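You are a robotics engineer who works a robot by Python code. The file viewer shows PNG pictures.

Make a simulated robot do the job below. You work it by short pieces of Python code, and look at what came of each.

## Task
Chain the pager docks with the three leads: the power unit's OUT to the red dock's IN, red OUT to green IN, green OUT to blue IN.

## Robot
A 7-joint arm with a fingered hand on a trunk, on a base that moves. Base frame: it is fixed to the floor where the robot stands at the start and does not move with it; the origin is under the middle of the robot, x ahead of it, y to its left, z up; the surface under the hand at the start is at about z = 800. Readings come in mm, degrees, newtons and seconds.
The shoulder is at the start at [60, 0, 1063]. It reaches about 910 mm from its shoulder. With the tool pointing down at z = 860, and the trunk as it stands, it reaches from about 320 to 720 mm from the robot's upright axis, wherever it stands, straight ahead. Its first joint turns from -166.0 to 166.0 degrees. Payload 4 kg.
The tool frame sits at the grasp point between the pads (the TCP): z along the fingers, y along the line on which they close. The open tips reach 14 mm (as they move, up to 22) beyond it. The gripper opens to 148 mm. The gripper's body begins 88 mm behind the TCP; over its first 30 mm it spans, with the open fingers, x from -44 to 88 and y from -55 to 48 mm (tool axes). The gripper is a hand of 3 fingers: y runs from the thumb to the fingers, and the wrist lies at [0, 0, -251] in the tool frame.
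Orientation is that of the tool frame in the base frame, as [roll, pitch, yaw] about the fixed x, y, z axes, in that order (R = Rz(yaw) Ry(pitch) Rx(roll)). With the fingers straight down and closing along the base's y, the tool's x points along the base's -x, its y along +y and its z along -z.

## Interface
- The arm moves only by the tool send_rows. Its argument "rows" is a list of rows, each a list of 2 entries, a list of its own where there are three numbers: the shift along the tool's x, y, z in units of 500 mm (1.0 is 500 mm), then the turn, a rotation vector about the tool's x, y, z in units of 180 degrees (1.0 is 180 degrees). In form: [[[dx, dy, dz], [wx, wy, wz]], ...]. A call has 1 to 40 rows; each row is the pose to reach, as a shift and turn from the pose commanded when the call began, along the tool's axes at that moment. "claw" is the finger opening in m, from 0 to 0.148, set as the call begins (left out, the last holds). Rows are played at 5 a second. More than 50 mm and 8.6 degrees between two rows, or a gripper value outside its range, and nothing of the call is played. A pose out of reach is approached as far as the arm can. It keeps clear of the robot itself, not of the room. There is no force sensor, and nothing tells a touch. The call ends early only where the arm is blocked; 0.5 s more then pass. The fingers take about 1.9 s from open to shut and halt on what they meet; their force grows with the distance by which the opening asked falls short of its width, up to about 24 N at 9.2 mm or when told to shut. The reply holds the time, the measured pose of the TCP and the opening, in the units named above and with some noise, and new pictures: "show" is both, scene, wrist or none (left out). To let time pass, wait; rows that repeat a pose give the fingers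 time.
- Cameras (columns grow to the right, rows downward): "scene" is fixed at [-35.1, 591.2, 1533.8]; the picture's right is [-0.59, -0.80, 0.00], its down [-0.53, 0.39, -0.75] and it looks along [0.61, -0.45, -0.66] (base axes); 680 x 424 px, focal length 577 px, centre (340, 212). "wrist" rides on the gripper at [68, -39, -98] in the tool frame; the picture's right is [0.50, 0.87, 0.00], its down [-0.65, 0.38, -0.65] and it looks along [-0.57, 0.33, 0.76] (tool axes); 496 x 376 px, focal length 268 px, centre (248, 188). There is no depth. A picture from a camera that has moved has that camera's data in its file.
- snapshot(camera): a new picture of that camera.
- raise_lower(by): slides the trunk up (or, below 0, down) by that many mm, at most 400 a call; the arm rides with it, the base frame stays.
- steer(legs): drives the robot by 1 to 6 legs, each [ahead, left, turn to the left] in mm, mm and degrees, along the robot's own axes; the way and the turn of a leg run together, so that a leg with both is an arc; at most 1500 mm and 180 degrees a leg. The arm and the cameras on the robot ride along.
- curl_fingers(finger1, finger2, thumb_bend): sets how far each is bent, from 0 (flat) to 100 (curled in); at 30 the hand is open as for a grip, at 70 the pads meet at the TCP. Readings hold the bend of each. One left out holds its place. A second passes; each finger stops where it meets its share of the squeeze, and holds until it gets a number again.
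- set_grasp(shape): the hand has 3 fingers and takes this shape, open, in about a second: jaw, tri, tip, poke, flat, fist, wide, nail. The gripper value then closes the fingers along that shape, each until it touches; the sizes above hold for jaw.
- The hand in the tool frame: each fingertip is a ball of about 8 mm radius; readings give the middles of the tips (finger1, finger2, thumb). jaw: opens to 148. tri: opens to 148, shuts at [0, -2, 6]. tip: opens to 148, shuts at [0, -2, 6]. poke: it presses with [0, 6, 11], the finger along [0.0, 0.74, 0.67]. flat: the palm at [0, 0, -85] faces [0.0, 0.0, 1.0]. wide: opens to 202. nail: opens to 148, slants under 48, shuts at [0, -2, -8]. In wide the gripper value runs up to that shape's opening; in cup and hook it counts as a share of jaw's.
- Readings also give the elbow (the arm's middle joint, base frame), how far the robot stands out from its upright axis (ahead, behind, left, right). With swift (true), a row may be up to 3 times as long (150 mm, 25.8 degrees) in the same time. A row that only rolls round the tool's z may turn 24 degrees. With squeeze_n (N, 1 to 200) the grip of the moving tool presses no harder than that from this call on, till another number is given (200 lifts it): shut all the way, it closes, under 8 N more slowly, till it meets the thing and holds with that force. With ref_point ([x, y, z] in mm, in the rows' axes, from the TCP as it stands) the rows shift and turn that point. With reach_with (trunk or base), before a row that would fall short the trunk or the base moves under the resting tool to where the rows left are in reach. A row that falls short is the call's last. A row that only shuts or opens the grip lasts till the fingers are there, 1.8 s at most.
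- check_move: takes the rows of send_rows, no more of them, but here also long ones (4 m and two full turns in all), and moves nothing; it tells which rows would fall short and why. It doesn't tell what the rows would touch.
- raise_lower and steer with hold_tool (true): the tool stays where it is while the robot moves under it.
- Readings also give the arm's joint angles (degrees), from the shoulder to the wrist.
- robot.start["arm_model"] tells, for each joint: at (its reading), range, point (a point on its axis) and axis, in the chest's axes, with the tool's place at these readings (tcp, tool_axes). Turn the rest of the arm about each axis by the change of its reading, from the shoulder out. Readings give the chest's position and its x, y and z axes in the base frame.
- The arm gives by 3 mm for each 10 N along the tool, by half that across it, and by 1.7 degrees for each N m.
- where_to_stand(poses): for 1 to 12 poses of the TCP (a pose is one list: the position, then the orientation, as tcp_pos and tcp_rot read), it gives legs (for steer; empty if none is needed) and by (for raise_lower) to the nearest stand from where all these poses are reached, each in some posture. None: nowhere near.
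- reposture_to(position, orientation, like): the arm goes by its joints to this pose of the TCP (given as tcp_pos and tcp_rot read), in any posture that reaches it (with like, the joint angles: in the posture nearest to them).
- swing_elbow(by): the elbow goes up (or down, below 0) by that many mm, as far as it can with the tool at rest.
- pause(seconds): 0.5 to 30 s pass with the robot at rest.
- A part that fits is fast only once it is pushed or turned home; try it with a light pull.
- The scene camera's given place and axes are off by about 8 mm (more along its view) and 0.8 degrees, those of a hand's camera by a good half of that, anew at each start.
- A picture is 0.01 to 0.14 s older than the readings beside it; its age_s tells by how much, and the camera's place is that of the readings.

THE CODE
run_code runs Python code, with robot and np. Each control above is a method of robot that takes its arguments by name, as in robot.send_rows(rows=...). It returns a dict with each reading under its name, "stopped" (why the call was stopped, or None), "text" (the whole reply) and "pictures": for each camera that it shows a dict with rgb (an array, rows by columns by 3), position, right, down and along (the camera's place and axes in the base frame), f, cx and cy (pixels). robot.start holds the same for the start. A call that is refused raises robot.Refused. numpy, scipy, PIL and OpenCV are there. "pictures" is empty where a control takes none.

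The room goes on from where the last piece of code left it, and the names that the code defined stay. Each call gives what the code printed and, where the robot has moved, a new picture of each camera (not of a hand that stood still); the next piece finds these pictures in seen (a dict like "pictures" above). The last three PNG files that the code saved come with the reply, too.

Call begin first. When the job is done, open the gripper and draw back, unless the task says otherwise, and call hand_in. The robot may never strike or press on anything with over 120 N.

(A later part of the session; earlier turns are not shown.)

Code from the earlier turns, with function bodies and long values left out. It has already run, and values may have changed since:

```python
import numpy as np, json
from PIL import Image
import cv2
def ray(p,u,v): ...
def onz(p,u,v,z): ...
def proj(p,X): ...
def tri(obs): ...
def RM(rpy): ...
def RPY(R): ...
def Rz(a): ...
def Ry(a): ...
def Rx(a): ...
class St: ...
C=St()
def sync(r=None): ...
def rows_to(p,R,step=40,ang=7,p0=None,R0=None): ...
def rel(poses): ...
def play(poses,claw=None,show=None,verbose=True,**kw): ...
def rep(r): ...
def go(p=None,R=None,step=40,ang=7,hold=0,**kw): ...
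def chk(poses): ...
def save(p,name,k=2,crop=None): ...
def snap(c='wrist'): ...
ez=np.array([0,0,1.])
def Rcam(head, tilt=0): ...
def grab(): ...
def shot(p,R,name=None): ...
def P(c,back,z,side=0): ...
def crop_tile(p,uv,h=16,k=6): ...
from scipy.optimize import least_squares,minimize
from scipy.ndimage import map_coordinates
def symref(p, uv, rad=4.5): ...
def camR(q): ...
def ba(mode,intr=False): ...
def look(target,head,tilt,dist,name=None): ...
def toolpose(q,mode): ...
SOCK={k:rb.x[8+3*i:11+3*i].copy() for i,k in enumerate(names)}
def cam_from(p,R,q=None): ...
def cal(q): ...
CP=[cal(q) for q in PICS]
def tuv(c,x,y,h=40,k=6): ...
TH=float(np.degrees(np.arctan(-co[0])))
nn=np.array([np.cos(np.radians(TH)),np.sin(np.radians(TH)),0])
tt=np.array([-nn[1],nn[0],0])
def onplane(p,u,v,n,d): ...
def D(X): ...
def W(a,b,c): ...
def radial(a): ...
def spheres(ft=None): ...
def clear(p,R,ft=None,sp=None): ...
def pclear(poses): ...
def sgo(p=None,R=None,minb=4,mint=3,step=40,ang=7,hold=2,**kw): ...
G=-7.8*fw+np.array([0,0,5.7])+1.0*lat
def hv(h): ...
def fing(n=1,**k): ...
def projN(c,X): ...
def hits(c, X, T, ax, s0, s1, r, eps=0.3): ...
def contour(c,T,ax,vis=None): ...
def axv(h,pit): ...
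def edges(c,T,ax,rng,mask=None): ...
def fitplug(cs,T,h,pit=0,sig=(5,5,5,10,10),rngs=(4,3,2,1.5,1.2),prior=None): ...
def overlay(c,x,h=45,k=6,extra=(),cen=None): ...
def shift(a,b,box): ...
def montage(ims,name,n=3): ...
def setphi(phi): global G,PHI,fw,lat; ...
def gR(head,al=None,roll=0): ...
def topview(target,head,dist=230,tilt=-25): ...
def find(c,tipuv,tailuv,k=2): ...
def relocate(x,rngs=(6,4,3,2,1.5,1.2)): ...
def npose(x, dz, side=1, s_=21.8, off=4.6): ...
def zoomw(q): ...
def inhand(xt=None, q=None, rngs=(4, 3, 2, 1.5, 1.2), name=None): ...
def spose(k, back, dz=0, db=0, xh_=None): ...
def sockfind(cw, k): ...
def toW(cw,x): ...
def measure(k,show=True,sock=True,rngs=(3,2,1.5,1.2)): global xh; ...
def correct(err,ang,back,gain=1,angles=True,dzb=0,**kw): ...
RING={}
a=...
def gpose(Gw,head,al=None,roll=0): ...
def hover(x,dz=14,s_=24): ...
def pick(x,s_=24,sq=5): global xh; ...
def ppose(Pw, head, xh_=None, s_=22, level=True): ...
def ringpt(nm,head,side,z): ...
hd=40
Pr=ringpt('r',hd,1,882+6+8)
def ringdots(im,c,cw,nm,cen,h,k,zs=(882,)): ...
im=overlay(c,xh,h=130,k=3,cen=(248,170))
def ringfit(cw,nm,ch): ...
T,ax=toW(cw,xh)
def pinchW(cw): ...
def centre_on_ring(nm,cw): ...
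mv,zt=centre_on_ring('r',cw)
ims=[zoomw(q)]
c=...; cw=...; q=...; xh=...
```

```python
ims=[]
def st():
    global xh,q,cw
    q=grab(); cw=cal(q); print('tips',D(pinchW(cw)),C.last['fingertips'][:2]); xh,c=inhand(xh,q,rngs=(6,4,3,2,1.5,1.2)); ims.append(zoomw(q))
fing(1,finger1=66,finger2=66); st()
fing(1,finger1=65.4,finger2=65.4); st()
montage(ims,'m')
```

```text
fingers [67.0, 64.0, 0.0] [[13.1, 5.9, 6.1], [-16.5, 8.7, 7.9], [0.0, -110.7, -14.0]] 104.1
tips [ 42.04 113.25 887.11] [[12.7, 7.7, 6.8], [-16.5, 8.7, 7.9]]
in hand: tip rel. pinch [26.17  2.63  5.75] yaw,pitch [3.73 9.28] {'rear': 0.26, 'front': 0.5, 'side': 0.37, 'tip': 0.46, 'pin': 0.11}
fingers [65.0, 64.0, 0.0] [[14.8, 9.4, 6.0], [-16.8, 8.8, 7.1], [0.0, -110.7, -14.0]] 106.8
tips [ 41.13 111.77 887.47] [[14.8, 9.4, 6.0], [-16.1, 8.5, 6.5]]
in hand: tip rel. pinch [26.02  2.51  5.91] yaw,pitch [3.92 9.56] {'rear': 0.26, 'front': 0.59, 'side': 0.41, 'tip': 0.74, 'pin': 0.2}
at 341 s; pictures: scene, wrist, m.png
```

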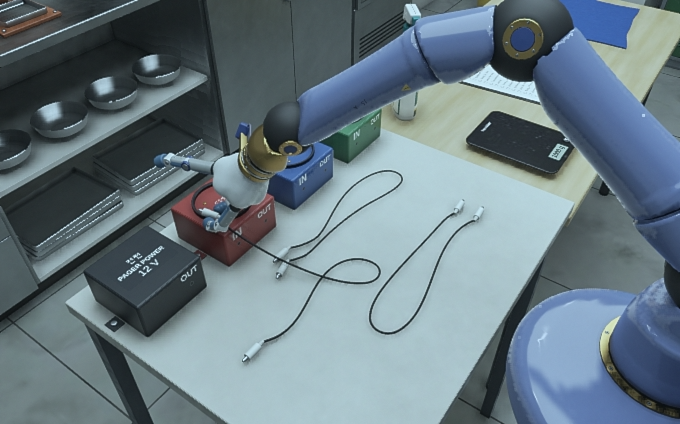

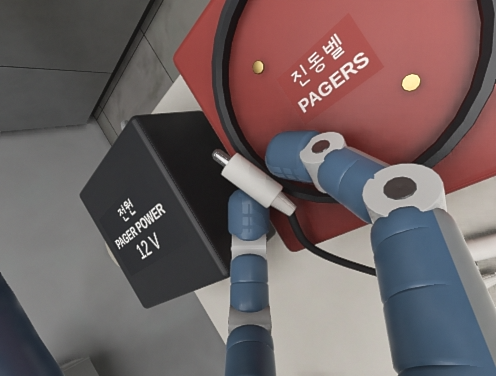

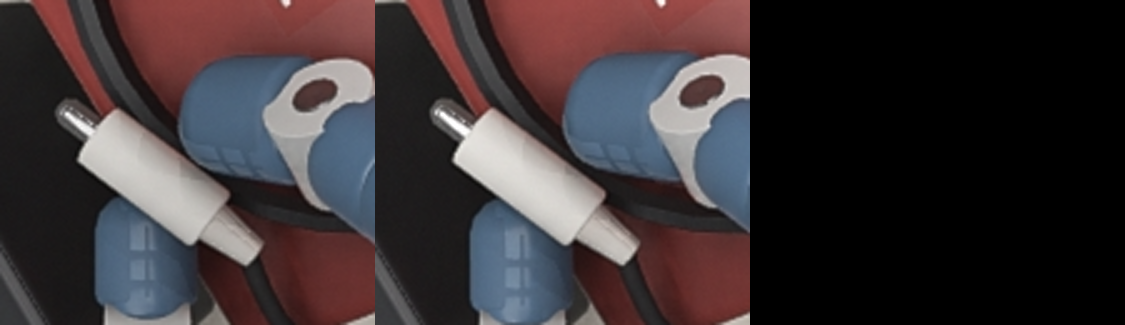

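```python
ims=[]
go(squeeze_n=8,verbose=False)
fing(1,finger1=70,finger2=70); st()
go(hold=4,verbose=False); st()
go(C.p+[0,0,6],step=2,hold=2,verbose=False); st()
montage(ims,'m')
```

```text
fingers [66.0, 66.0, 0.0] [[11.8, 6.7, 8.5], [-13.3, 7.0, 6.8], [0.0, -110.7, -14.0]] 105.5
tips [ 43.32 112.36 887.73] [[11.9, 7.1, 8.4], [-13.3, 7.0, 6.8]]
in hand: tip rel. pinch [28.81 -0.07  3.11] yaw,pitch [1.58 5.11] {'rear': 0.51, 'front': 0.37, 'side': 0.34, 'tip': 0.32, 'pin': 0.18}
tips [ 43.33 112.41 887.63] [[11.9, 7.1, 8.4], [-13.3, 7.0, 6.8]]
in hand: tip rel. pinch [28.83 -0.01  3.01] yaw,pitch [1.68 4.77] {'rear': 0.52, 'front': 0.38, 'side': 0.34, 'tip': 0.31, 'pin': 0.16}
tips [ 43.79 112.98 892.02] [[11.9, 7.1, 8.4], [-13.3, 7.0, 6.8]]
in hand: tip rel. pinch [28.36  0.03  4.97] yaw,pitch [1.26 9.25] {'rear': 0.35, 'front': 0.46, 'side': 0.33, 'tip': 0.27, 'pin': 0.25}
at 346 s; pictures: scene, wrist, m.png
```

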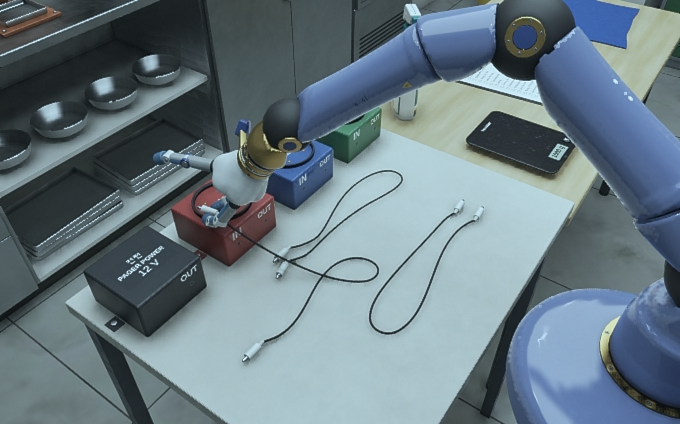

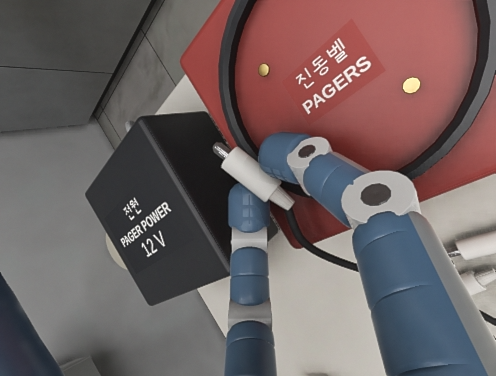

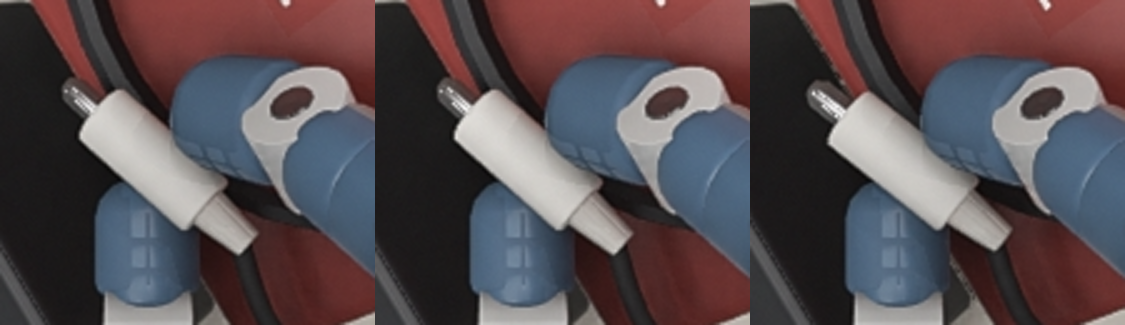

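```python
def measure(k,show=True,sock=True,rngs=(3,2,1.5,1.2)):
    global xh
    q=grab(); c=cam_from(np.zeros(3),gR(0),q); cw=cal(q)
    xh,e=fitplug([c],xh[:3],xh[3],xh[4],sig=(5,5,5,10,10),rngs=rngs)
    S,sc=SOCK[k],0
    if sock:
        S1,sc=sockfind(cw,k); d=S1-cw['position']; d/=np.linalg.norm(d); S=cw['position']+d*((SOCK[k]-cw['position'])@d)
        C.Sfix=C.p+C.R@cw['tR'].T@(S-cw['tp'])   # socket in command coordinates
    T,ax=toW(cw,xh); d=T-S; err=np.array([d@nn,d@tt,d[2]])
    if not sock:
        d=C.p+C.R@gR(0).T@xh[:3]-C.Sfix; err=np.array([d@nn,d@tt,d[2]]); S=cw['tp']+cw['tR']@C.R.T@(C.Sfix-C.p)
    ang=np.array([np.degrees(np.arctan2(ax@tt,ax@nn)),np.degrees(np.arcsin(ax[2]))])
    print('tip-sock',err,'ang',ang,'| hand',xh[:3]-gR(0)@G,xh[3:],'| dev',D(S)-D(SOCK[k]),round(sc,1),'res',max(e.values()))
    im=overlay(c,xh,h=44,k=5,extra=[gR(0)@cw['tR'].T@(S-cw['tp'])],cen=(246,158))
    return err,ang,im,cw
sgo(C.p+[0,0,12],step=6,hold=0,minb=-9)
p,R=spose('pO',50); sgo([p[0],p[1],C.p[2]],R,step=12,ang=3,hold=0); sgo(p,R,step=12)
xh,c=inhand(xh,rngs=(6,4,3,2,1.5,1.2))
r=sgo(*spose('pO',25),step=8,ang=3); print(r['joint angles'])
ims=[]
for back in (14,7,3):
    err,ang,im,cw=measure('pO'); correct(err,ang,back,angles=back>5)
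    if back<14: ims.append(im)
err,ang,im,cw=measure('pO'); ims.append(im); montage(ims,'m')
```

```text
clear (np.float64(4.3), 'f30-box1') (np.float64(89.3), 'f30')
t 346.5 tcp [671.0, 342.8, 914.4] [-141.8, -0.2, -55.4] err [ 0.8   0.73 -0.9 ] [-0.05 -0.28 -0.09] gap 105.5 bend [66.0, 65.0, 0.0]
clear (np.float64(10.3), 'f30-box1') (np.float64(95.3), 'f30')
t 349.9 tcp [522.1, 400.6, 914.9] [-151.0, -0.4, -72.6] err [-1.29 -0.07 -0.4 ] [-0.12 -0.29  0.07] gap 105.5 bend [66.0, 65.0, 0.0]
clear (np.float64(25.4), 'f270-box0') (np.float64(25.8), 'f150')
t 351.5 tcp [523.5, 399.0, 846.5] [-151.0, -0.4, -72.6] err [ 0.11 -1.67  0.65] [-0.12 -0.29  0.07] gap 105.5 bend [66.0, 65.0, 0.0]
in hand: tip rel. pinch [28.41  1.45  4.79] yaw,pitch [ 3.34 12.39] {'rear': 0.31, 'front': 0.41, 'side': 0.22, 'tip': 0.21, 'pin': 0.22}
clear (np.float64(21.9), 'f270-box0') (np.float64(26.2), 'f150')
t 353.1 tcp [545.3, 408.0, 847.2] [-154.5, -0.8, -74.4] err [-2.37 -0.32 -0.19] [-0.11  0.1   0.28] gap 105.3 bend [66.0, 65.0, 0.0]
[-35.8, 48.8, 14.1, 83.8, 135.3, -33.0, 62.3]
tip-sock [-27.24   2.15   0.36] ang [ 0.41 -2.13] | hand [28.2   1.66  4.95] [ 3.49 10.42] | dev [-0.07 -0.73 -0.46] 24.9 res 0.58
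tip-sock [-13.27   0.16  -0.58] ang [-0.16 -1.89] | hand [28.24  1.53  4.49] [3.53 9.12] | dev [ 0.5  -1.37 -0.6 ] 20.8 res 1.16
tip-sock [-7.13  0.07  0.23] ang [ 0.27 -0.04] | hand [28.18  1.47  4.9 ] [3.86 9.69] | dev [ 1.22 -0.86 -0.  ] 15.8 res 1.24
tip-sock [-3.56  0.15  0.66] ang [0.74 0.84] | hand [28.13  1.56  5.26] [ 4.31 10.61] | dev [ 0.29 -0.61 -0.26] 13.0 res 0.42
at 357 s; pictures: scene, wrist, m.png
```

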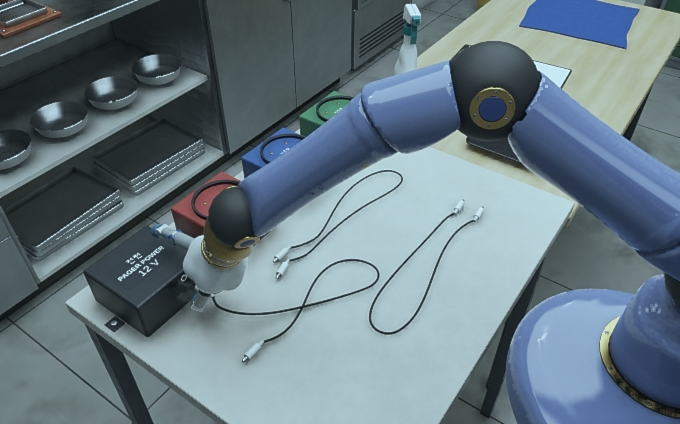

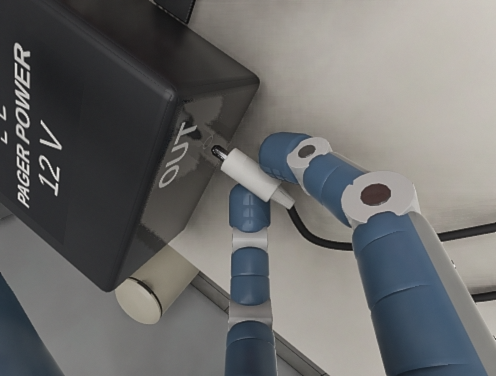

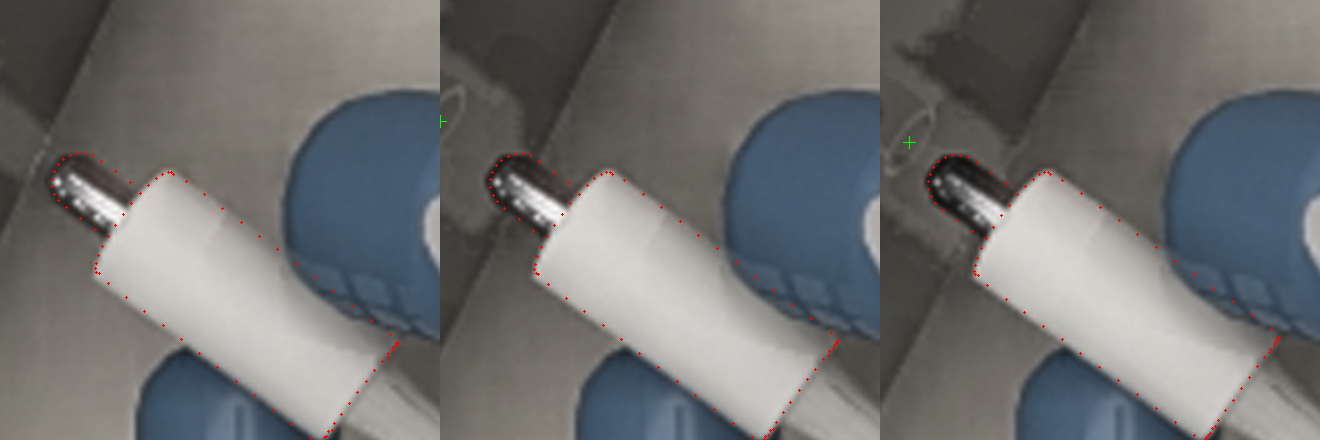

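```python
def tile(c,cw,S=None):
    cen=projN(c,xh[:3]-axv(*xh[3:])*12)
    return overlay(c,xh,h=36,k=5,cen=C.cen,extra=[gR(0)@C.R.T@(C.Sfix-C.p)])
def feed(k,n,d=1.5,tol=1.5):
    global xh
    ims=[]; x0=xh.copy(); C.cen=projN(cam_from(np.zeros(3),gR(0)),xh[:3]-axv(*xh[3:])*13)
    for i in range(n):
        go(C.p+nn*d,step=1.5,verbose=False,hold=1)
        err,ang,im,cw=measure(k,sock=False); ims.append(tile(cam_from(np.zeros(3),gR(0),cw),cw))
        if np.linalg.norm(xh[:3]-x0[:3])>tol: print('shifted',C.last['fingertips'][:2]); break
    return ims
go(C.p-ez*0.7,verbose=False)
ims=feed('pO',8); montage(ims[-6:],'m')
```

```text
tip-sock [-2.07  0.09 -0.01] ang [0.72 0.72] | hand [28.12  1.5   5.29] [ 4.28 10.42] | dev [ 1.95 -0.83  0.25] 0 res 0.42
tip-sock [-0.68  0.83 -0.65] ang [ 1.94 -0.55] | hand [28.07  2.23  4.65] [5.46 9.21] | dev [ 1.3  -1.68 -0.5 ] 0 res 0.63
tip-sock [ 0.36  1.11 -0.25] ang [2.15 1.77] | hand [27.53  2.48  4.96] [ 5.79 11.5 ] | dev [ 1.27 -2.41  0.17] 0 res 0.43
tip-sock [ 1.07  1.45 -0.39] ang [2.98 1.09] | hand [26.76  2.77  4.69] [ 6.62 10.88] | dev [ 1.45 -2.26 -0.88] 0 res 0.47
shifted [[11.2, 7.0, 7.9], [-13.1, 8.7, 7.8]]
at 362 s; pictures: scene, wrist, m.png
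```

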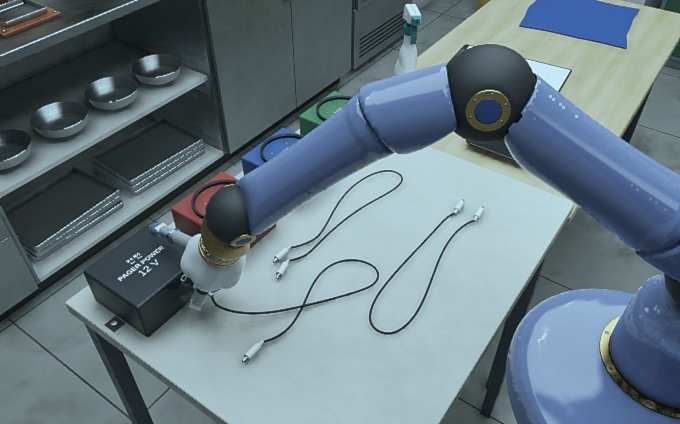

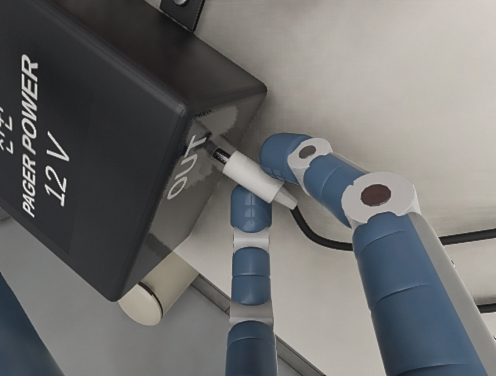

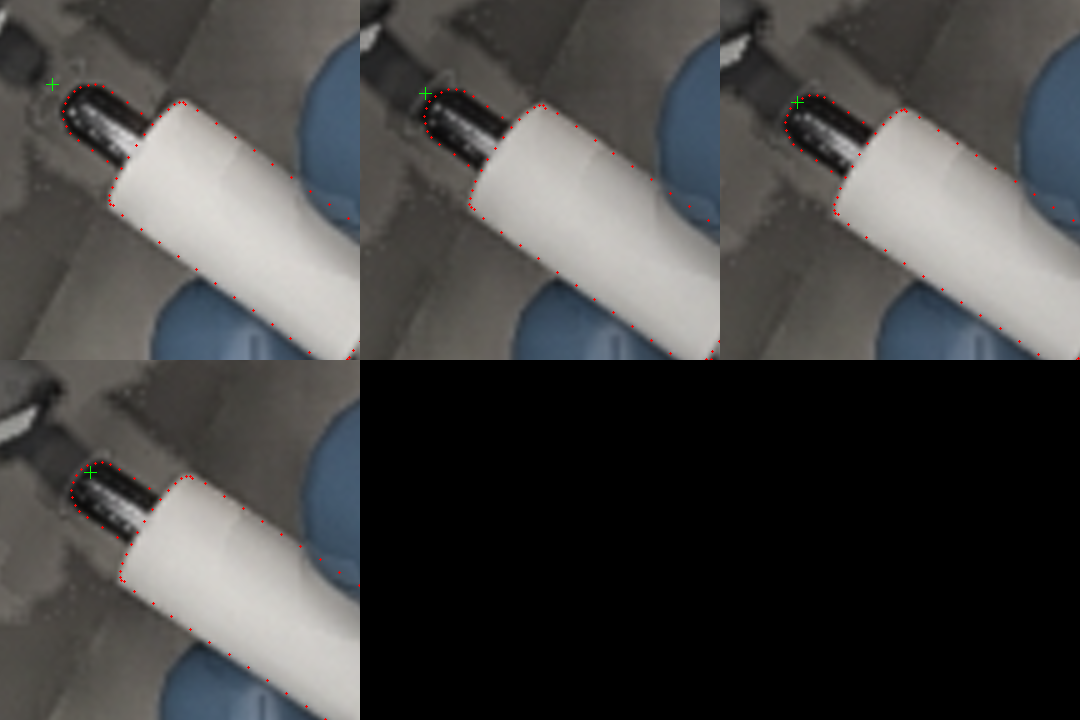

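```python
def feed2(k,n,d=1.5,tol=3.0,g=0.7):
    global xh
    ims=[]; x0=xh.copy()
    ax=C.R@gR(0).T@axv(*xh[3:]); ang=np.array([np.degrees(np.arctan2(ax@tt,ax@nn)),np.degrees(np.arcsin(ax[2]))])
    for i in range(n):
        cor=np.clip(np.radians(ang)*26*g,-1,1)
        go(C.p+nn*d+tt*cor[0]+ez*cor[1],step=1.5,verbose=False,hold=1)
        err,ang,im,cw=measure(k,sock=False); ims.append(tile(cam_from(np.zeros(3),gR(0),cw),cw))
        if abs(xh[0]-x0[0])>tol: print('shifted',C.last['fingertips'][:2]); break
    return ims
ims=feed2('pO',6,d=1.2); montage(ims[-6:],'m')
```

```text
tip-sock [ 1.24  1.22 -0.91] ang [ 0.44 -1.2 ] | hand [25.98  1.53  3.6 ] [4.07 8.53] | dev [ 0.81 -1.64 -1.18] 0 res 0.63
tip-sock [ 1.83  0.8  -1.4 ] ang [-0.99 -2.46] | hand [25.43  0.94  3.38] [2.6  7.29] | dev [-0.32 -0.93  0.11] 0 res 0.63
tip-sock [ 1.45 -3.71  5.38] ang [-1.13 -2.44] | hand [22.87 -3.43 10.59] [2.48 7.3 ] | dev [ 1.01 -0.8  -0.35] 0 res 0.73
shifted [[11.0, 8.6, 9.1], [-13.1, 8.8, 8.1]]
at 364 s; pictures: scene, wrist, m.png
```

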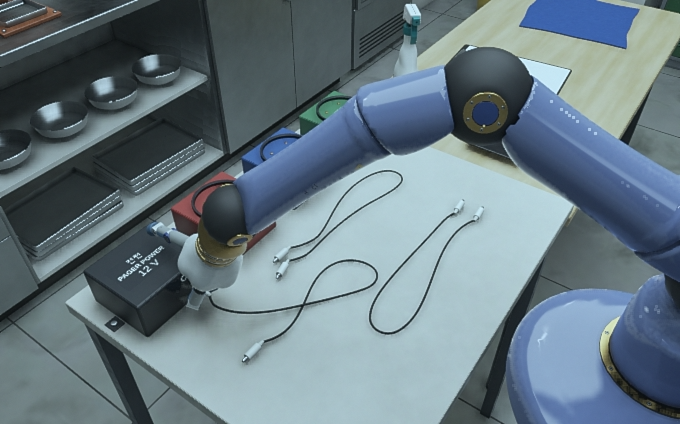

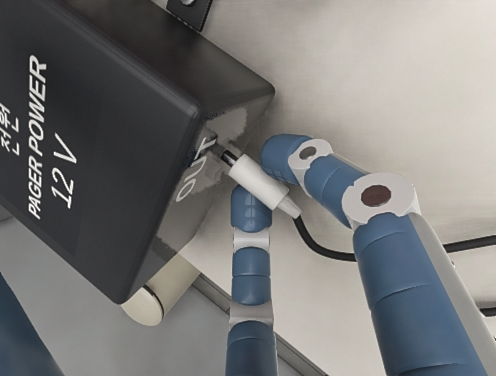

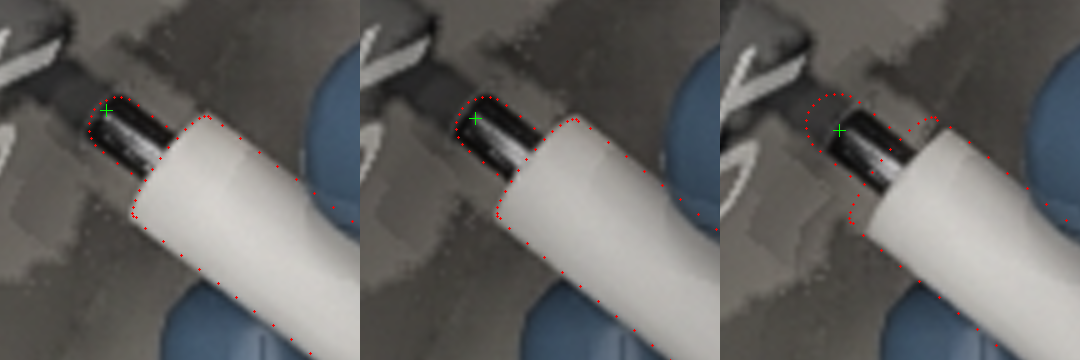

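```python
xh=np.array([*(gR(0)@G+[22.8,0.9,3.0]),2.6,7.3])
def look2(k='pO'):
    err,ang,im,cw=measure(k,sock=False); print('    ',C.last['fingertips'][:2]); return tile(cam_from(np.zeros(3),gR(0),cw),cw)
ims=[look2()]
go(squeeze_n=14,hold=3,verbose=False); ims.append(look2())
go(hold=3,verbose=False); ims.append(look2())
montage(ims,'m')
```

```text
tip-sock [ 1.17  0.83 -1.96] ang [-0.31 -3.12] | hand [23.54  1.16  3.29] [3.31 6.63] | dev [ 1.01 -0.8  -0.4 ] 0 res 0.6
     [[11.0, 8.6, 9.1], [-13.3, 8.1, 8.1]]
tip-sock [ 1.21  0.86 -2.  ] ang [-0.31 -2.95] | hand [23.58  1.2   3.27] [3.31 6.8 ] | dev [ 1.03 -0.75 -0.4 ] 0 res 0.61
     [[11.0, 8.6, 9.1], [-13.3, 8.1, 8.1]]
tip-sock [ 1.19  0.88 -2.01] ang [-0.28 -3.02] | hand [23.56  1.21  3.25] [3.33 6.72] | dev [ 1.01 -0.8  -0.4 ] 0 res 0.61
     [[11.0, 8.6, 9.1], [-13.3, 8.1, 8.1]]
at 367 s; pictures: scene, wrist, m.png
```

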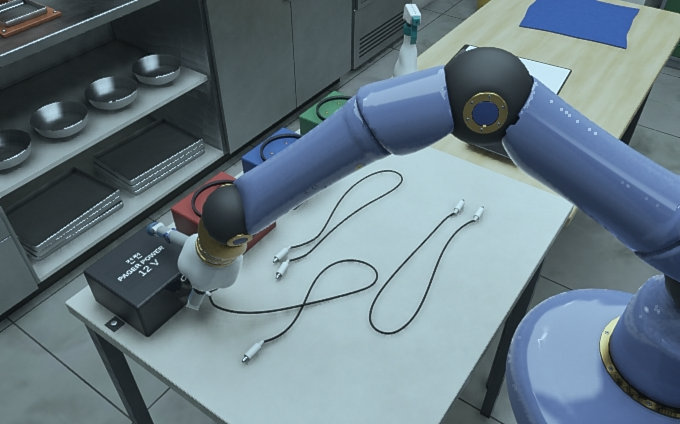

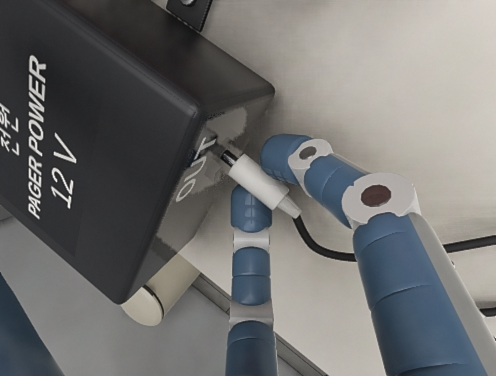

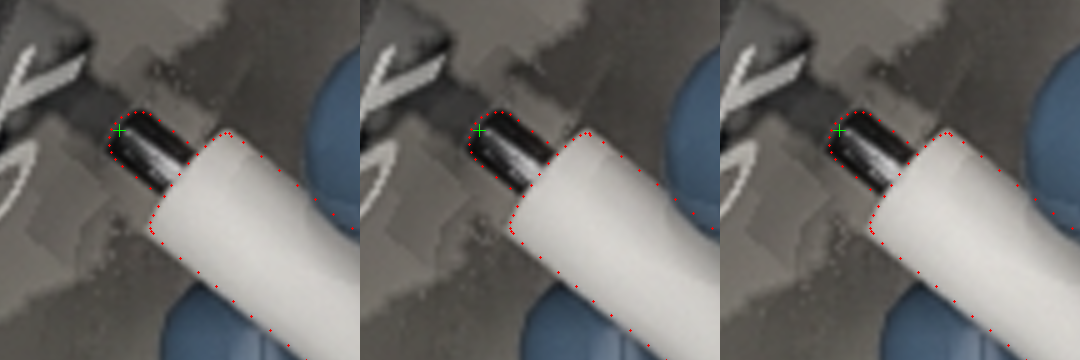

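```python
_contour=contour
NOTIP=[False]
def contour(c,T,ax,vis=None):
    if vis is None:
        Ps,Ts,L,v=_contour(c,T,ax)
        if NOTIP[0]:
            keep=~((L=='tip')|(L=='pin')); idx=np.where(v)[0]; v=v.copy(); v[idx[~keep]]=False
            return Ps[keep],Ts[keep],L[keep],v
        return Ps,Ts,L,v
    return _contour(c,T,ax,vis)
NOTIP[0]=True
ims=[look2()]
fing(1,finger1=70,finger2=70); ims.append(look2())
x0=xh.copy()
for i in range(4):
    go(C.p+nn*1.0,verbose=False,hold=1); ims.append(look2())
    if x0[0]-xh[0]>1.5: break
montage(ims,'m')
```

```text
tip-sock [ 1.26  0.49 -1.51] ang [-1.06 -2.02] | hand [23.58  0.82  3.76] [2.54 7.73] | dev [ 1.03 -0.75 -0.46] 0 res 0.51
     [[11.0, 8.6, 9.1], [-13.3, 8.1, 8.1]]
fingers [71.0, 70.0, 0.0] [[5.7, 3.4, 5.6], [-6.3, 3.1, 5.7], [0.0, -110.7, -14.0]] 100.9
tip-sock [ 2.04 -1.92 -4.51] ang [-5.19 -6.87] | hand [24.99 -1.51  0.93] [-1.53  2.82] | dev [ 1.14 -0.73 -0.55] 0 res 0.46
     [[5.7, 3.4, 5.6], [-6.3, 3.1, 5.7]]
tip-sock [ 2.75 -3.8  -5.45] ang [-8.23 -7.54] | hand [24.98 -3.39 -0.05] [-4.5   2.09] | dev [ 1.61 -1.01 -0.38] 0 res 0.7
     [[5.7, 3.4, 5.6], [-6.3, 3.1, 5.7]]
tip-sock [ 3.71 -3.44 -9.38] ang [-11.82  -5.63] | hand [25.57 -3.   -3.93] [-8.13  3.85] | dev [ 1.54 -0.83 -0.82] 0 res 0.59
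     [[5.7, 3.4, 5.6], [-6.3, 3.1, 5.7]]
tip-sock [ 4.46 -5.93 -7.74] ang [-16.57  -1.18] | hand [25.2  -5.52 -2.35] [-13.18   8.07] | dev [ 1.98 -0.98 -1.24] 0 res 0.54
     [[5.7, 3.4, 5.6], [-6.3, 3.1, 5.7]]
tip-sock [ 5.85 -6.45 -8.9 ] ang [-19.77   2.27] | hand [25.81 -6.   -3.43] [-16.62  11.33] | dev [ 0.99 -0.98 -1.18] 0 res 0.66
     [[5.7, 3.4, 5.6], [-6.3, 3.1, 5.7]]
at 372 s; pictures: scene, wrist, m.png
```

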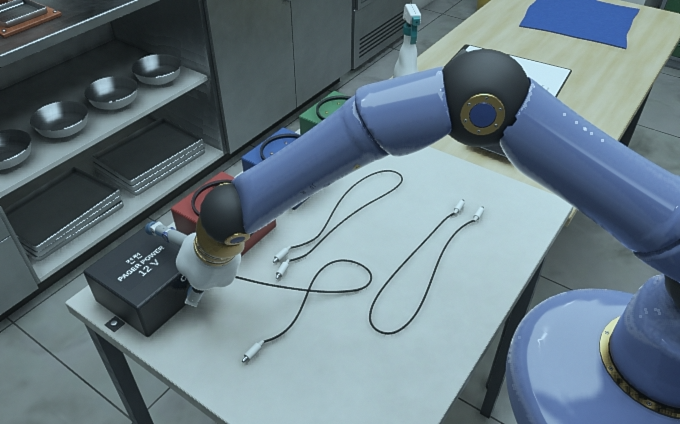

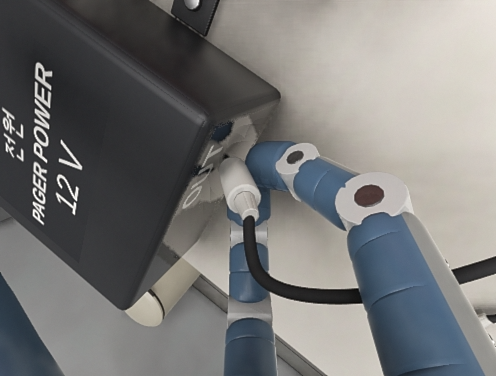

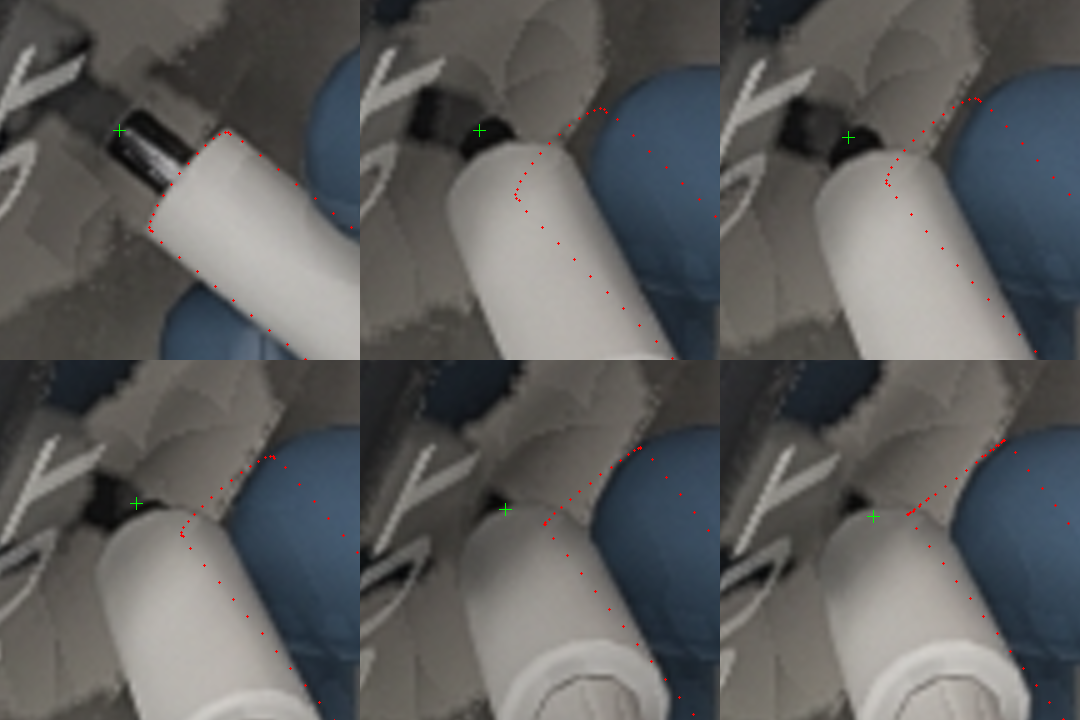

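```python
NOTIP[0]=False
go(squeeze_n=200,verbose=False)
r=go(C.p-nn*5+[0,0,-12],step=2,hold=1,verbose=False); ims=[zoomw(grab())]
print(clear(C.p,C.R))
r=go(C.p-nn*8+[0,0,-8],step=2,hold=1,verbose=False); ims.append(zoomw(grab()))
print(clear(C.p,C.R))
montage(ims,'m')
```

```text
((np.float64(8.4), 'f30-box0'), (np.float64(17.2), 'f150'))
((np.float64(3.8), 'f270-box0'), (np.float64(9.2), 'f150'))
at 376 s; pictures: scene, wrist, m.png
```

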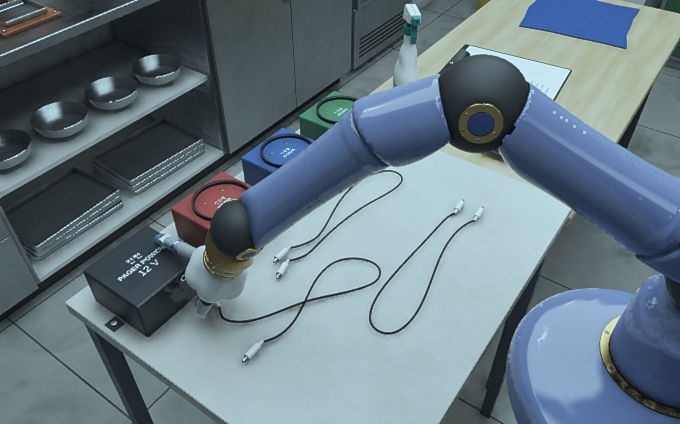

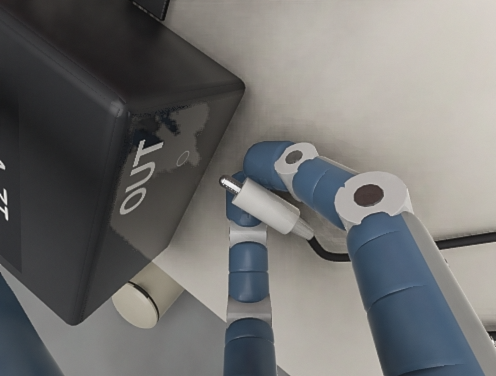

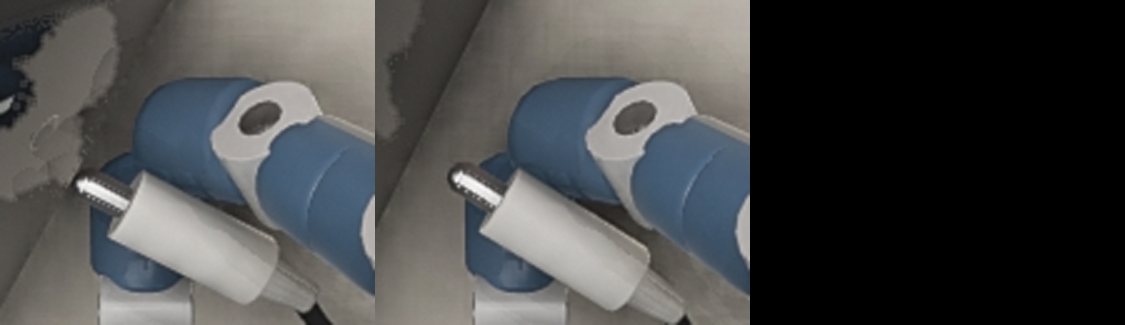

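```python
r=go(C.p-nn*45,step=4,hold=1,verbose=False); r=go(C.p+[0,0,-4],step=2,hold=1,verbose=False)
for b in (68,66.5,65,63.5): fing(1,finger1=b,finger2=b)
sgo(C.p+[0,0,30],mint=-9,minb=-5,step=8)
q=grab(); c=cal(q); save(c,'w')
```

```text
fingers [68.0, 68.0, 0.0] [[10.5, 5.4, 6.1], [-10.2, 5.8, 5.3], [0.0, -110.7, -14.0]] 103.3
fingers [66.0, 66.0, 0.0] [[13.2, 7.4, 5.2], [-13.0, 7.6, 5.6], [0.0, -110.7, -14.0]] 105.7
fingers [65.0, 65.0, 0.0] [[15.4, 9.4, 5.3], [-15.2, 8.8, 5.8], [0.0, -110.7, -14.0]] 107.1
fingers [63.0, 63.0, 0.0] [[17.5, 10.4, 6.4], [-18.1, 11.3, 6.2], [0.0, -110.7, -14.0]] 108.9
clear (np.float64(7.3), 'f270-box0') (np.float64(8.2), 'f150')
t 388.5 tcp [527.7, 399.6, 852.0] [-151.6, -0.8, -74.8] err [-0.34 -0.52  1.26] [-0.25 -0.03  0.09] gap 109.0 bend [63.0, 63.0, 0.0]
at 389 s; pictures: scene, wrist, w.png
```

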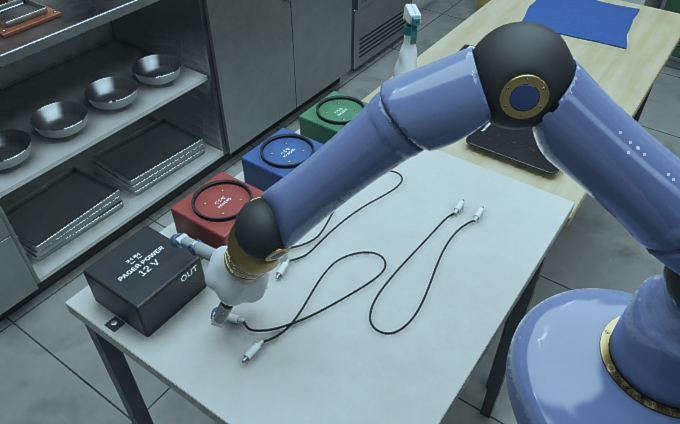

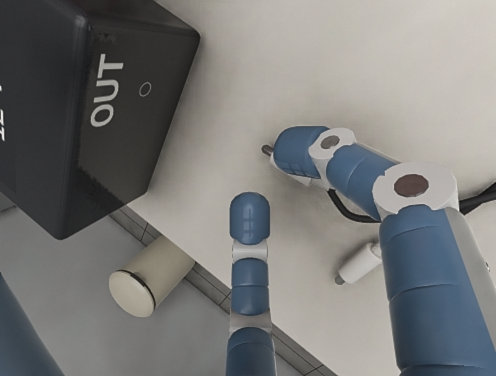

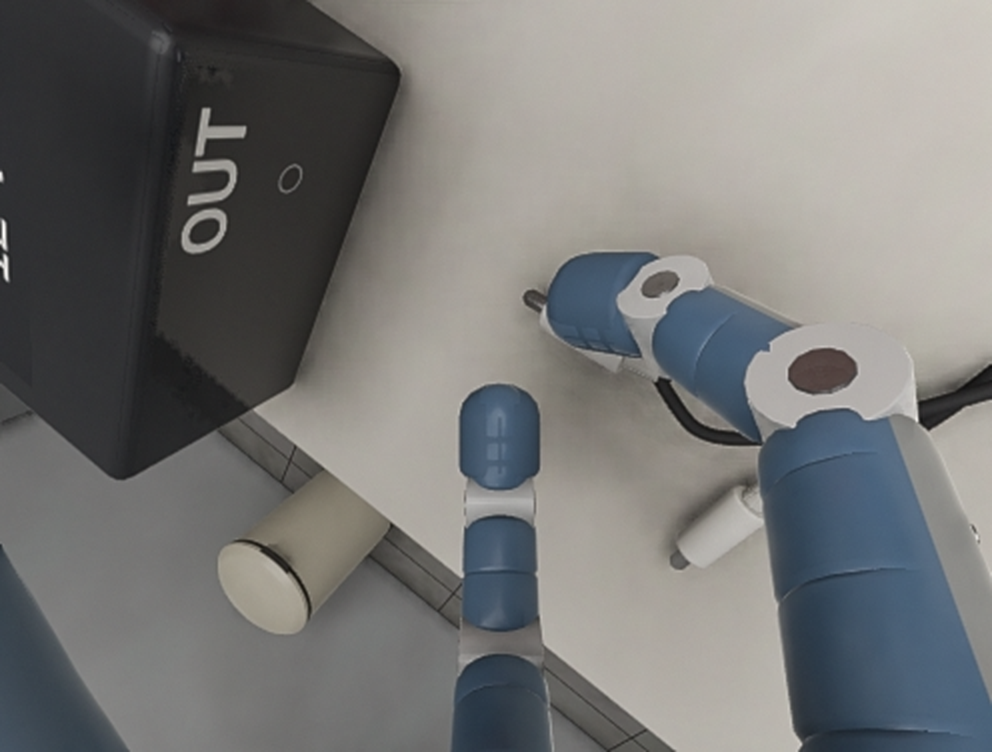

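```python
for k in ('pO','rI','gO'):
    p,R=gpose(SOCK[k]-nn*22,TH,75); print(k,clear(p,R,ft=[[12,7,6],[-12,7,6],[0,-14,6]])); r=robot.check_move(rows=rel(rows_to(p,R,100,15))); print(r['text'][:200])
x=find(c,(524,296),(658,373))
hover(x,16); x,c=relocate(x); ims=pick(x,s_=24); montage(ims,'m')
```

```text
pO ((np.float64(7.5), 'f270-box0'), (np.float64(19.7), 'f150'))
every row is in reach
fingertips at the last pose, as now bent (base frame): [[579.0, 400.0, 835.0], [567.0, 434.0, 834.0], [584.0, 421.0, 957.0]]
rI ((np.float64(6.7), 'f270-box1'), (np.float64(19.7), 'f150'))
every row is in reach
fingertips at the last pose, as now bent (base frame): [[615.0, 296.0, 835.0], [603.0, 330.0, 834.0], [620.0, 317.0, 958.0]]
gO ((np.float64(6.9), 'f270-box3'), (np.float64(21.4), 'f150'))
every row is in reach
fingertips at the last pose, as now bent (base frame): [[751.0, -111.0, 838.0], [739.0, -77.0, 837.0], [756.0, -90.0, 960.0]]
[537.23 406.52 805.99  24.25  -0.  ] [-60.18 214.16 805.99] 0.69
clear (np.float64(26.1), 'f270-box0') (np.float64(12.3), 'f30')
t 389.9 tcp [518.4, 399.3, 832.5] [-142.2, 0.3, -65.8] err [ 0.65  1.56 -0.29] [ 0.19  0.31 -0.05] gap 109.2 bend [63.0, 63.0, 0.0]
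plug [538.41 407.68 805.99  23.94  -0.01] {'rear': 0.91, 'front': 0.69, 'side': 0.35, 'tip': 0.8, 'pin': 0.53}
fingers [65.0, 65.0, 0.0] [[14.7, 9.6, 5.9], [-15.2, 8.8, 5.4], [0.0, -110.7, -14.0]] 106.9
touch 3.0 [-0.29  1.15 -0.43] [ 2.98 -0.81] [-0.06 -0.01]
in hand: tip rel. pinch [22.95 -0.26 -6.97] yaw,pitch [ 3.95 -8.86] {'rear': 0.31, 'front': 0.34, 'side': 0.38, 'tip': 0.19, 'pin': 0.53}
fingers [66.0, 66.0, 0.0] [[12.9, 6.6, 6.4], [-13.4, 7.5, 7.2], [0.0, -110.7, -14.0]] 105.9
fingers [66.0, 66.0, 0.0] [[13.4, 6.6, 7.0], [-12.0, 5.9, 7.9], [0.0, -110.7, -14.0]] 105.1
in hand: tip rel. pinch [25.77 -1.11 -7.08] yaw,pitch [ 1.37 -6.83] {'rear': 0.36, 'front': 0.4, 'side': 0.25, 'tip': 0.21, 'pin': 0.4}
[[13.4, 6.6, 7.0], [-12.5, 6.8, 7.6]]
in hand: tip rel. pinch [25.44 -1.15 -8.77] yaw,pitch [ 1.36 -9.38] {'rear': 0.53, 'front': 0.36, 'side': 0.15, 'tip': 0.22, 'pin': 0.25}
at 401 s; pictures: scene, wrist, m.png
```

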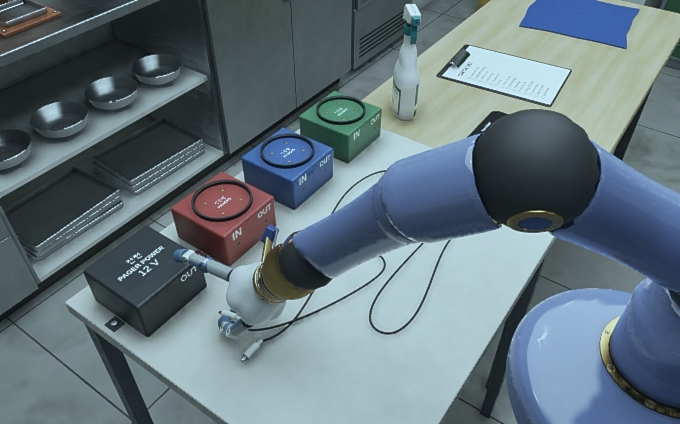

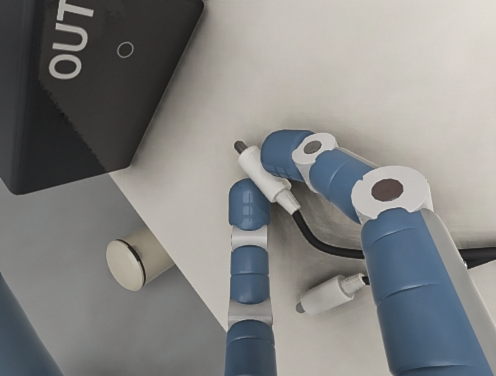

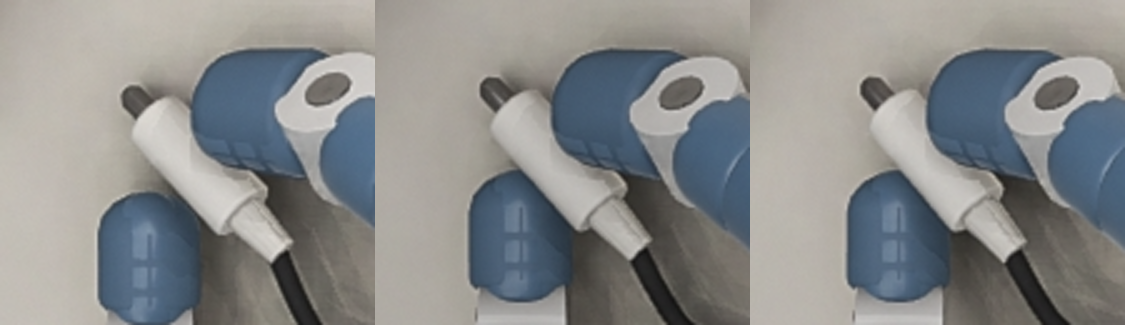

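```python
RING['b']=np.array([64.5,-112,881.8,50.8]); RING['g']=np.array([65,-291,882.2,50.8])
def nompose(Pw,head):
    # nominal attitude, fingertips' midpoint at Pw
    R=gR(head); return np.array(Pw)-R@np.mean(C.last['fingertips'][:2],0),R
def to_ring(nm,head,side):
    sgo(C.p+[0,0,25],step=8,mint=-9,hold=0,verbose=False)
    sgo([C.p[0],C.p[1],915],step=10,hold=0,verbose=False)
    r=sgo(*nompose(ringpt(nm,head,side,RING[nm][2]+20),head),step=10,ang=3,minb=-2); print(r['elbow'],r['joint angles'])
def seat(nm,zG=6.5):
    global ims,xh
    ims=[]; st()
    mv,zt=centre_on_ring(nm,cw); go(C.p+mv*0.8+[0,0,RING[nm][2]+15-zt],step=2,hold=1,verbose=False)
    q=grab(); c2=cal(q); mv,zt2=centre_on_ring(nm,c2)
    zG_now=(c2['tp']+c2['tR']@G)[2]*.5+(C.p+C.R@G)[2]*.5
    go(C.p+mv*0.5+[0,0,RING[nm][2]+zG+2-zG_now],step=1.5,hold=1,verbose=False); st()
    fing(1,finger1=66,finger2=66); go(C.p+[0,0,-2],step=1,hold=1,verbose=False); xh=np.array([*(gR(0)@G+[xh[0]-(gR(0)@G)[0]-2,0,2]),0,4]); st()
to_ring('r',35,1); seat('r'); montage(ims,'m')
```

```text
clear (np.float64(6.7), 'f150-box1') (np.float64(91.7), 'f150')
t 408.0 tcp [675.1, 351.6, 911.0] [-141.6, 0.0, -55.1] err [0.47 1.53 0.12] [ 0.23 -0.33 -0.1 ] gap 105.1 bend [66.0, 66.0, 0.0]
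[337.2, 60.8, 1249.5] [-8.1, 51.3, 33.2, 79.5, 128.4, -21.8, 29.8]
tips [ 51.1  118.45 901.71] [[13.4, 6.6, 7.0], [-12.5, 6.8, 7.6]]
in hand: tip rel. pinch [25.7  -1.82 -5.42] yaw,pitch [ 0.14 -2.45] {'rear': 0.63, 'front': 0.38, 'side': 0.29, 'tip': 0.28, 'pin': 0.09}
off ring 2.227603070470515 tips z 901.7051492109564
off ring -0.38166345498677146 tips z 894.9560166446706
tips [ 50.91 115.07 890.87] [[14.3, 6.0, 6.3], [-12.1, 5.9, 7.8]]
in hand: tip rel. pinch [26.06 -2.41 -1.04] yaw,pitch [0.6  0.46] {'rear': 0.7, 'front': 0.48, 'side': 0.31, 'tip': 0.14, 'pin': 0.13}
fingers [65.0, 64.0, 0.0] [[13.7, 8.5, 5.4], [-15.0, 9.7, 8.1], [0.0, -110.7, -14.0]] 106.6
tips [ 49.99 116.65 887.58] [[13.6, 8.8, 5.7], [-14.5, 7.7, 7.0]]
in hand: tip rel. pinch [22.43 -2.    1.68] yaw,pitch [-2.75  2.38] {'rear': 0.34, 'front': 0.49, 'side': 0.38, 'tip': 0.34, 'pin': 0.16}
at 414 s; pictures: scene, wrist, m.png
```

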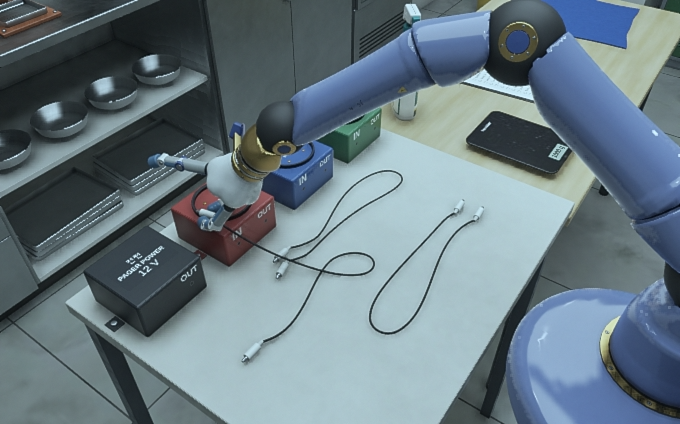

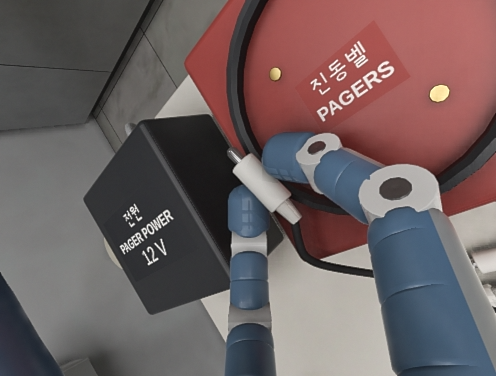

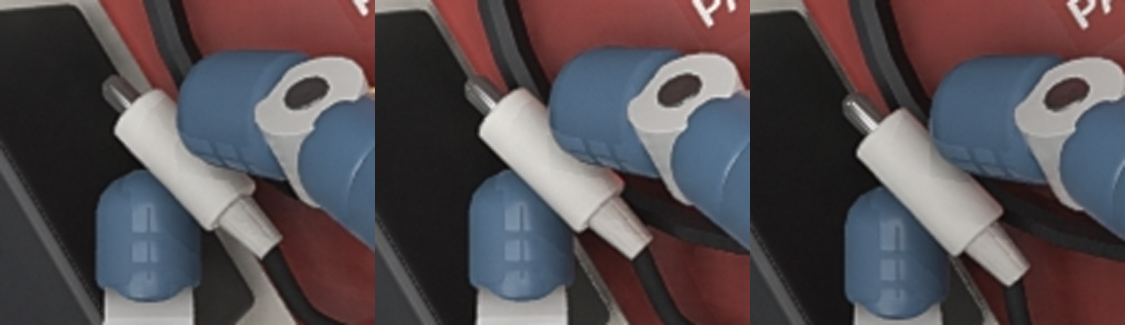

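```python
ims=[]
fing(1,finger1=65.4,finger2=65.4)
go(C.p+[0,0,-1.2]-hv(35)*1.5,step=1,hold=1,verbose=False,squeeze_n=8); st()
fing(1,finger1=70,finger2=70); go(hold=2,verbose=False); st()
go(C.p+[0,0,8],step=2,hold=1,verbose=False); st()
montage(ims,'m')
```

```text
fingers [65.0, 65.0, 0.0] [[16.2, 8.2, 6.7], [-15.1, 8.1, 6.2], [0.0, -110.7, -14.0]] 106.5
tips [ 49.34 114.91 885.87] [[16.2, 8.2, 6.7], [-15.1, 8.1, 6.2]]
in hand: tip rel. pinch [23.08 -2.08  3.12] yaw,pitch [-2.75  2.01] {'rear': 0.39, 'front': 0.45, 'side': 0.38, 'tip': 0.52, 'pin': 0.17}
fingers [66.0, 66.0, 0.0] [[11.2, 6.7, 7.8], [-12.2, 7.3, 7.9], [0.0, -110.7, -14.0]] 105.5
tips [ 50.73 116.36 885.62] [[11.2, 6.7, 7.8], [-12.2, 7.3, 7.9]]
in hand: tip rel. pinch [25.76 -1.97  1.91] yaw,pitch [-1.46  0.45] {'rear': 0.5, 'front': 0.45, 'side': 0.32, 'tip': 0.22, 'pin': 0.55}
tips [ 49.81 115.52 893.6 ] [[11.8, 7.7, 7.4], [-12.0, 7.9, 8.4]]
in hand: tip rel. pinch [25.55 -1.64  1.57] yaw,pitch [-1.05  1.73] {'rear': 0.61, 'front': 0.42, 'side': 0.33, 'tip': 0.4, 'pin': 0.28}
at 420 s; pictures: scene, wrist, m.png
```

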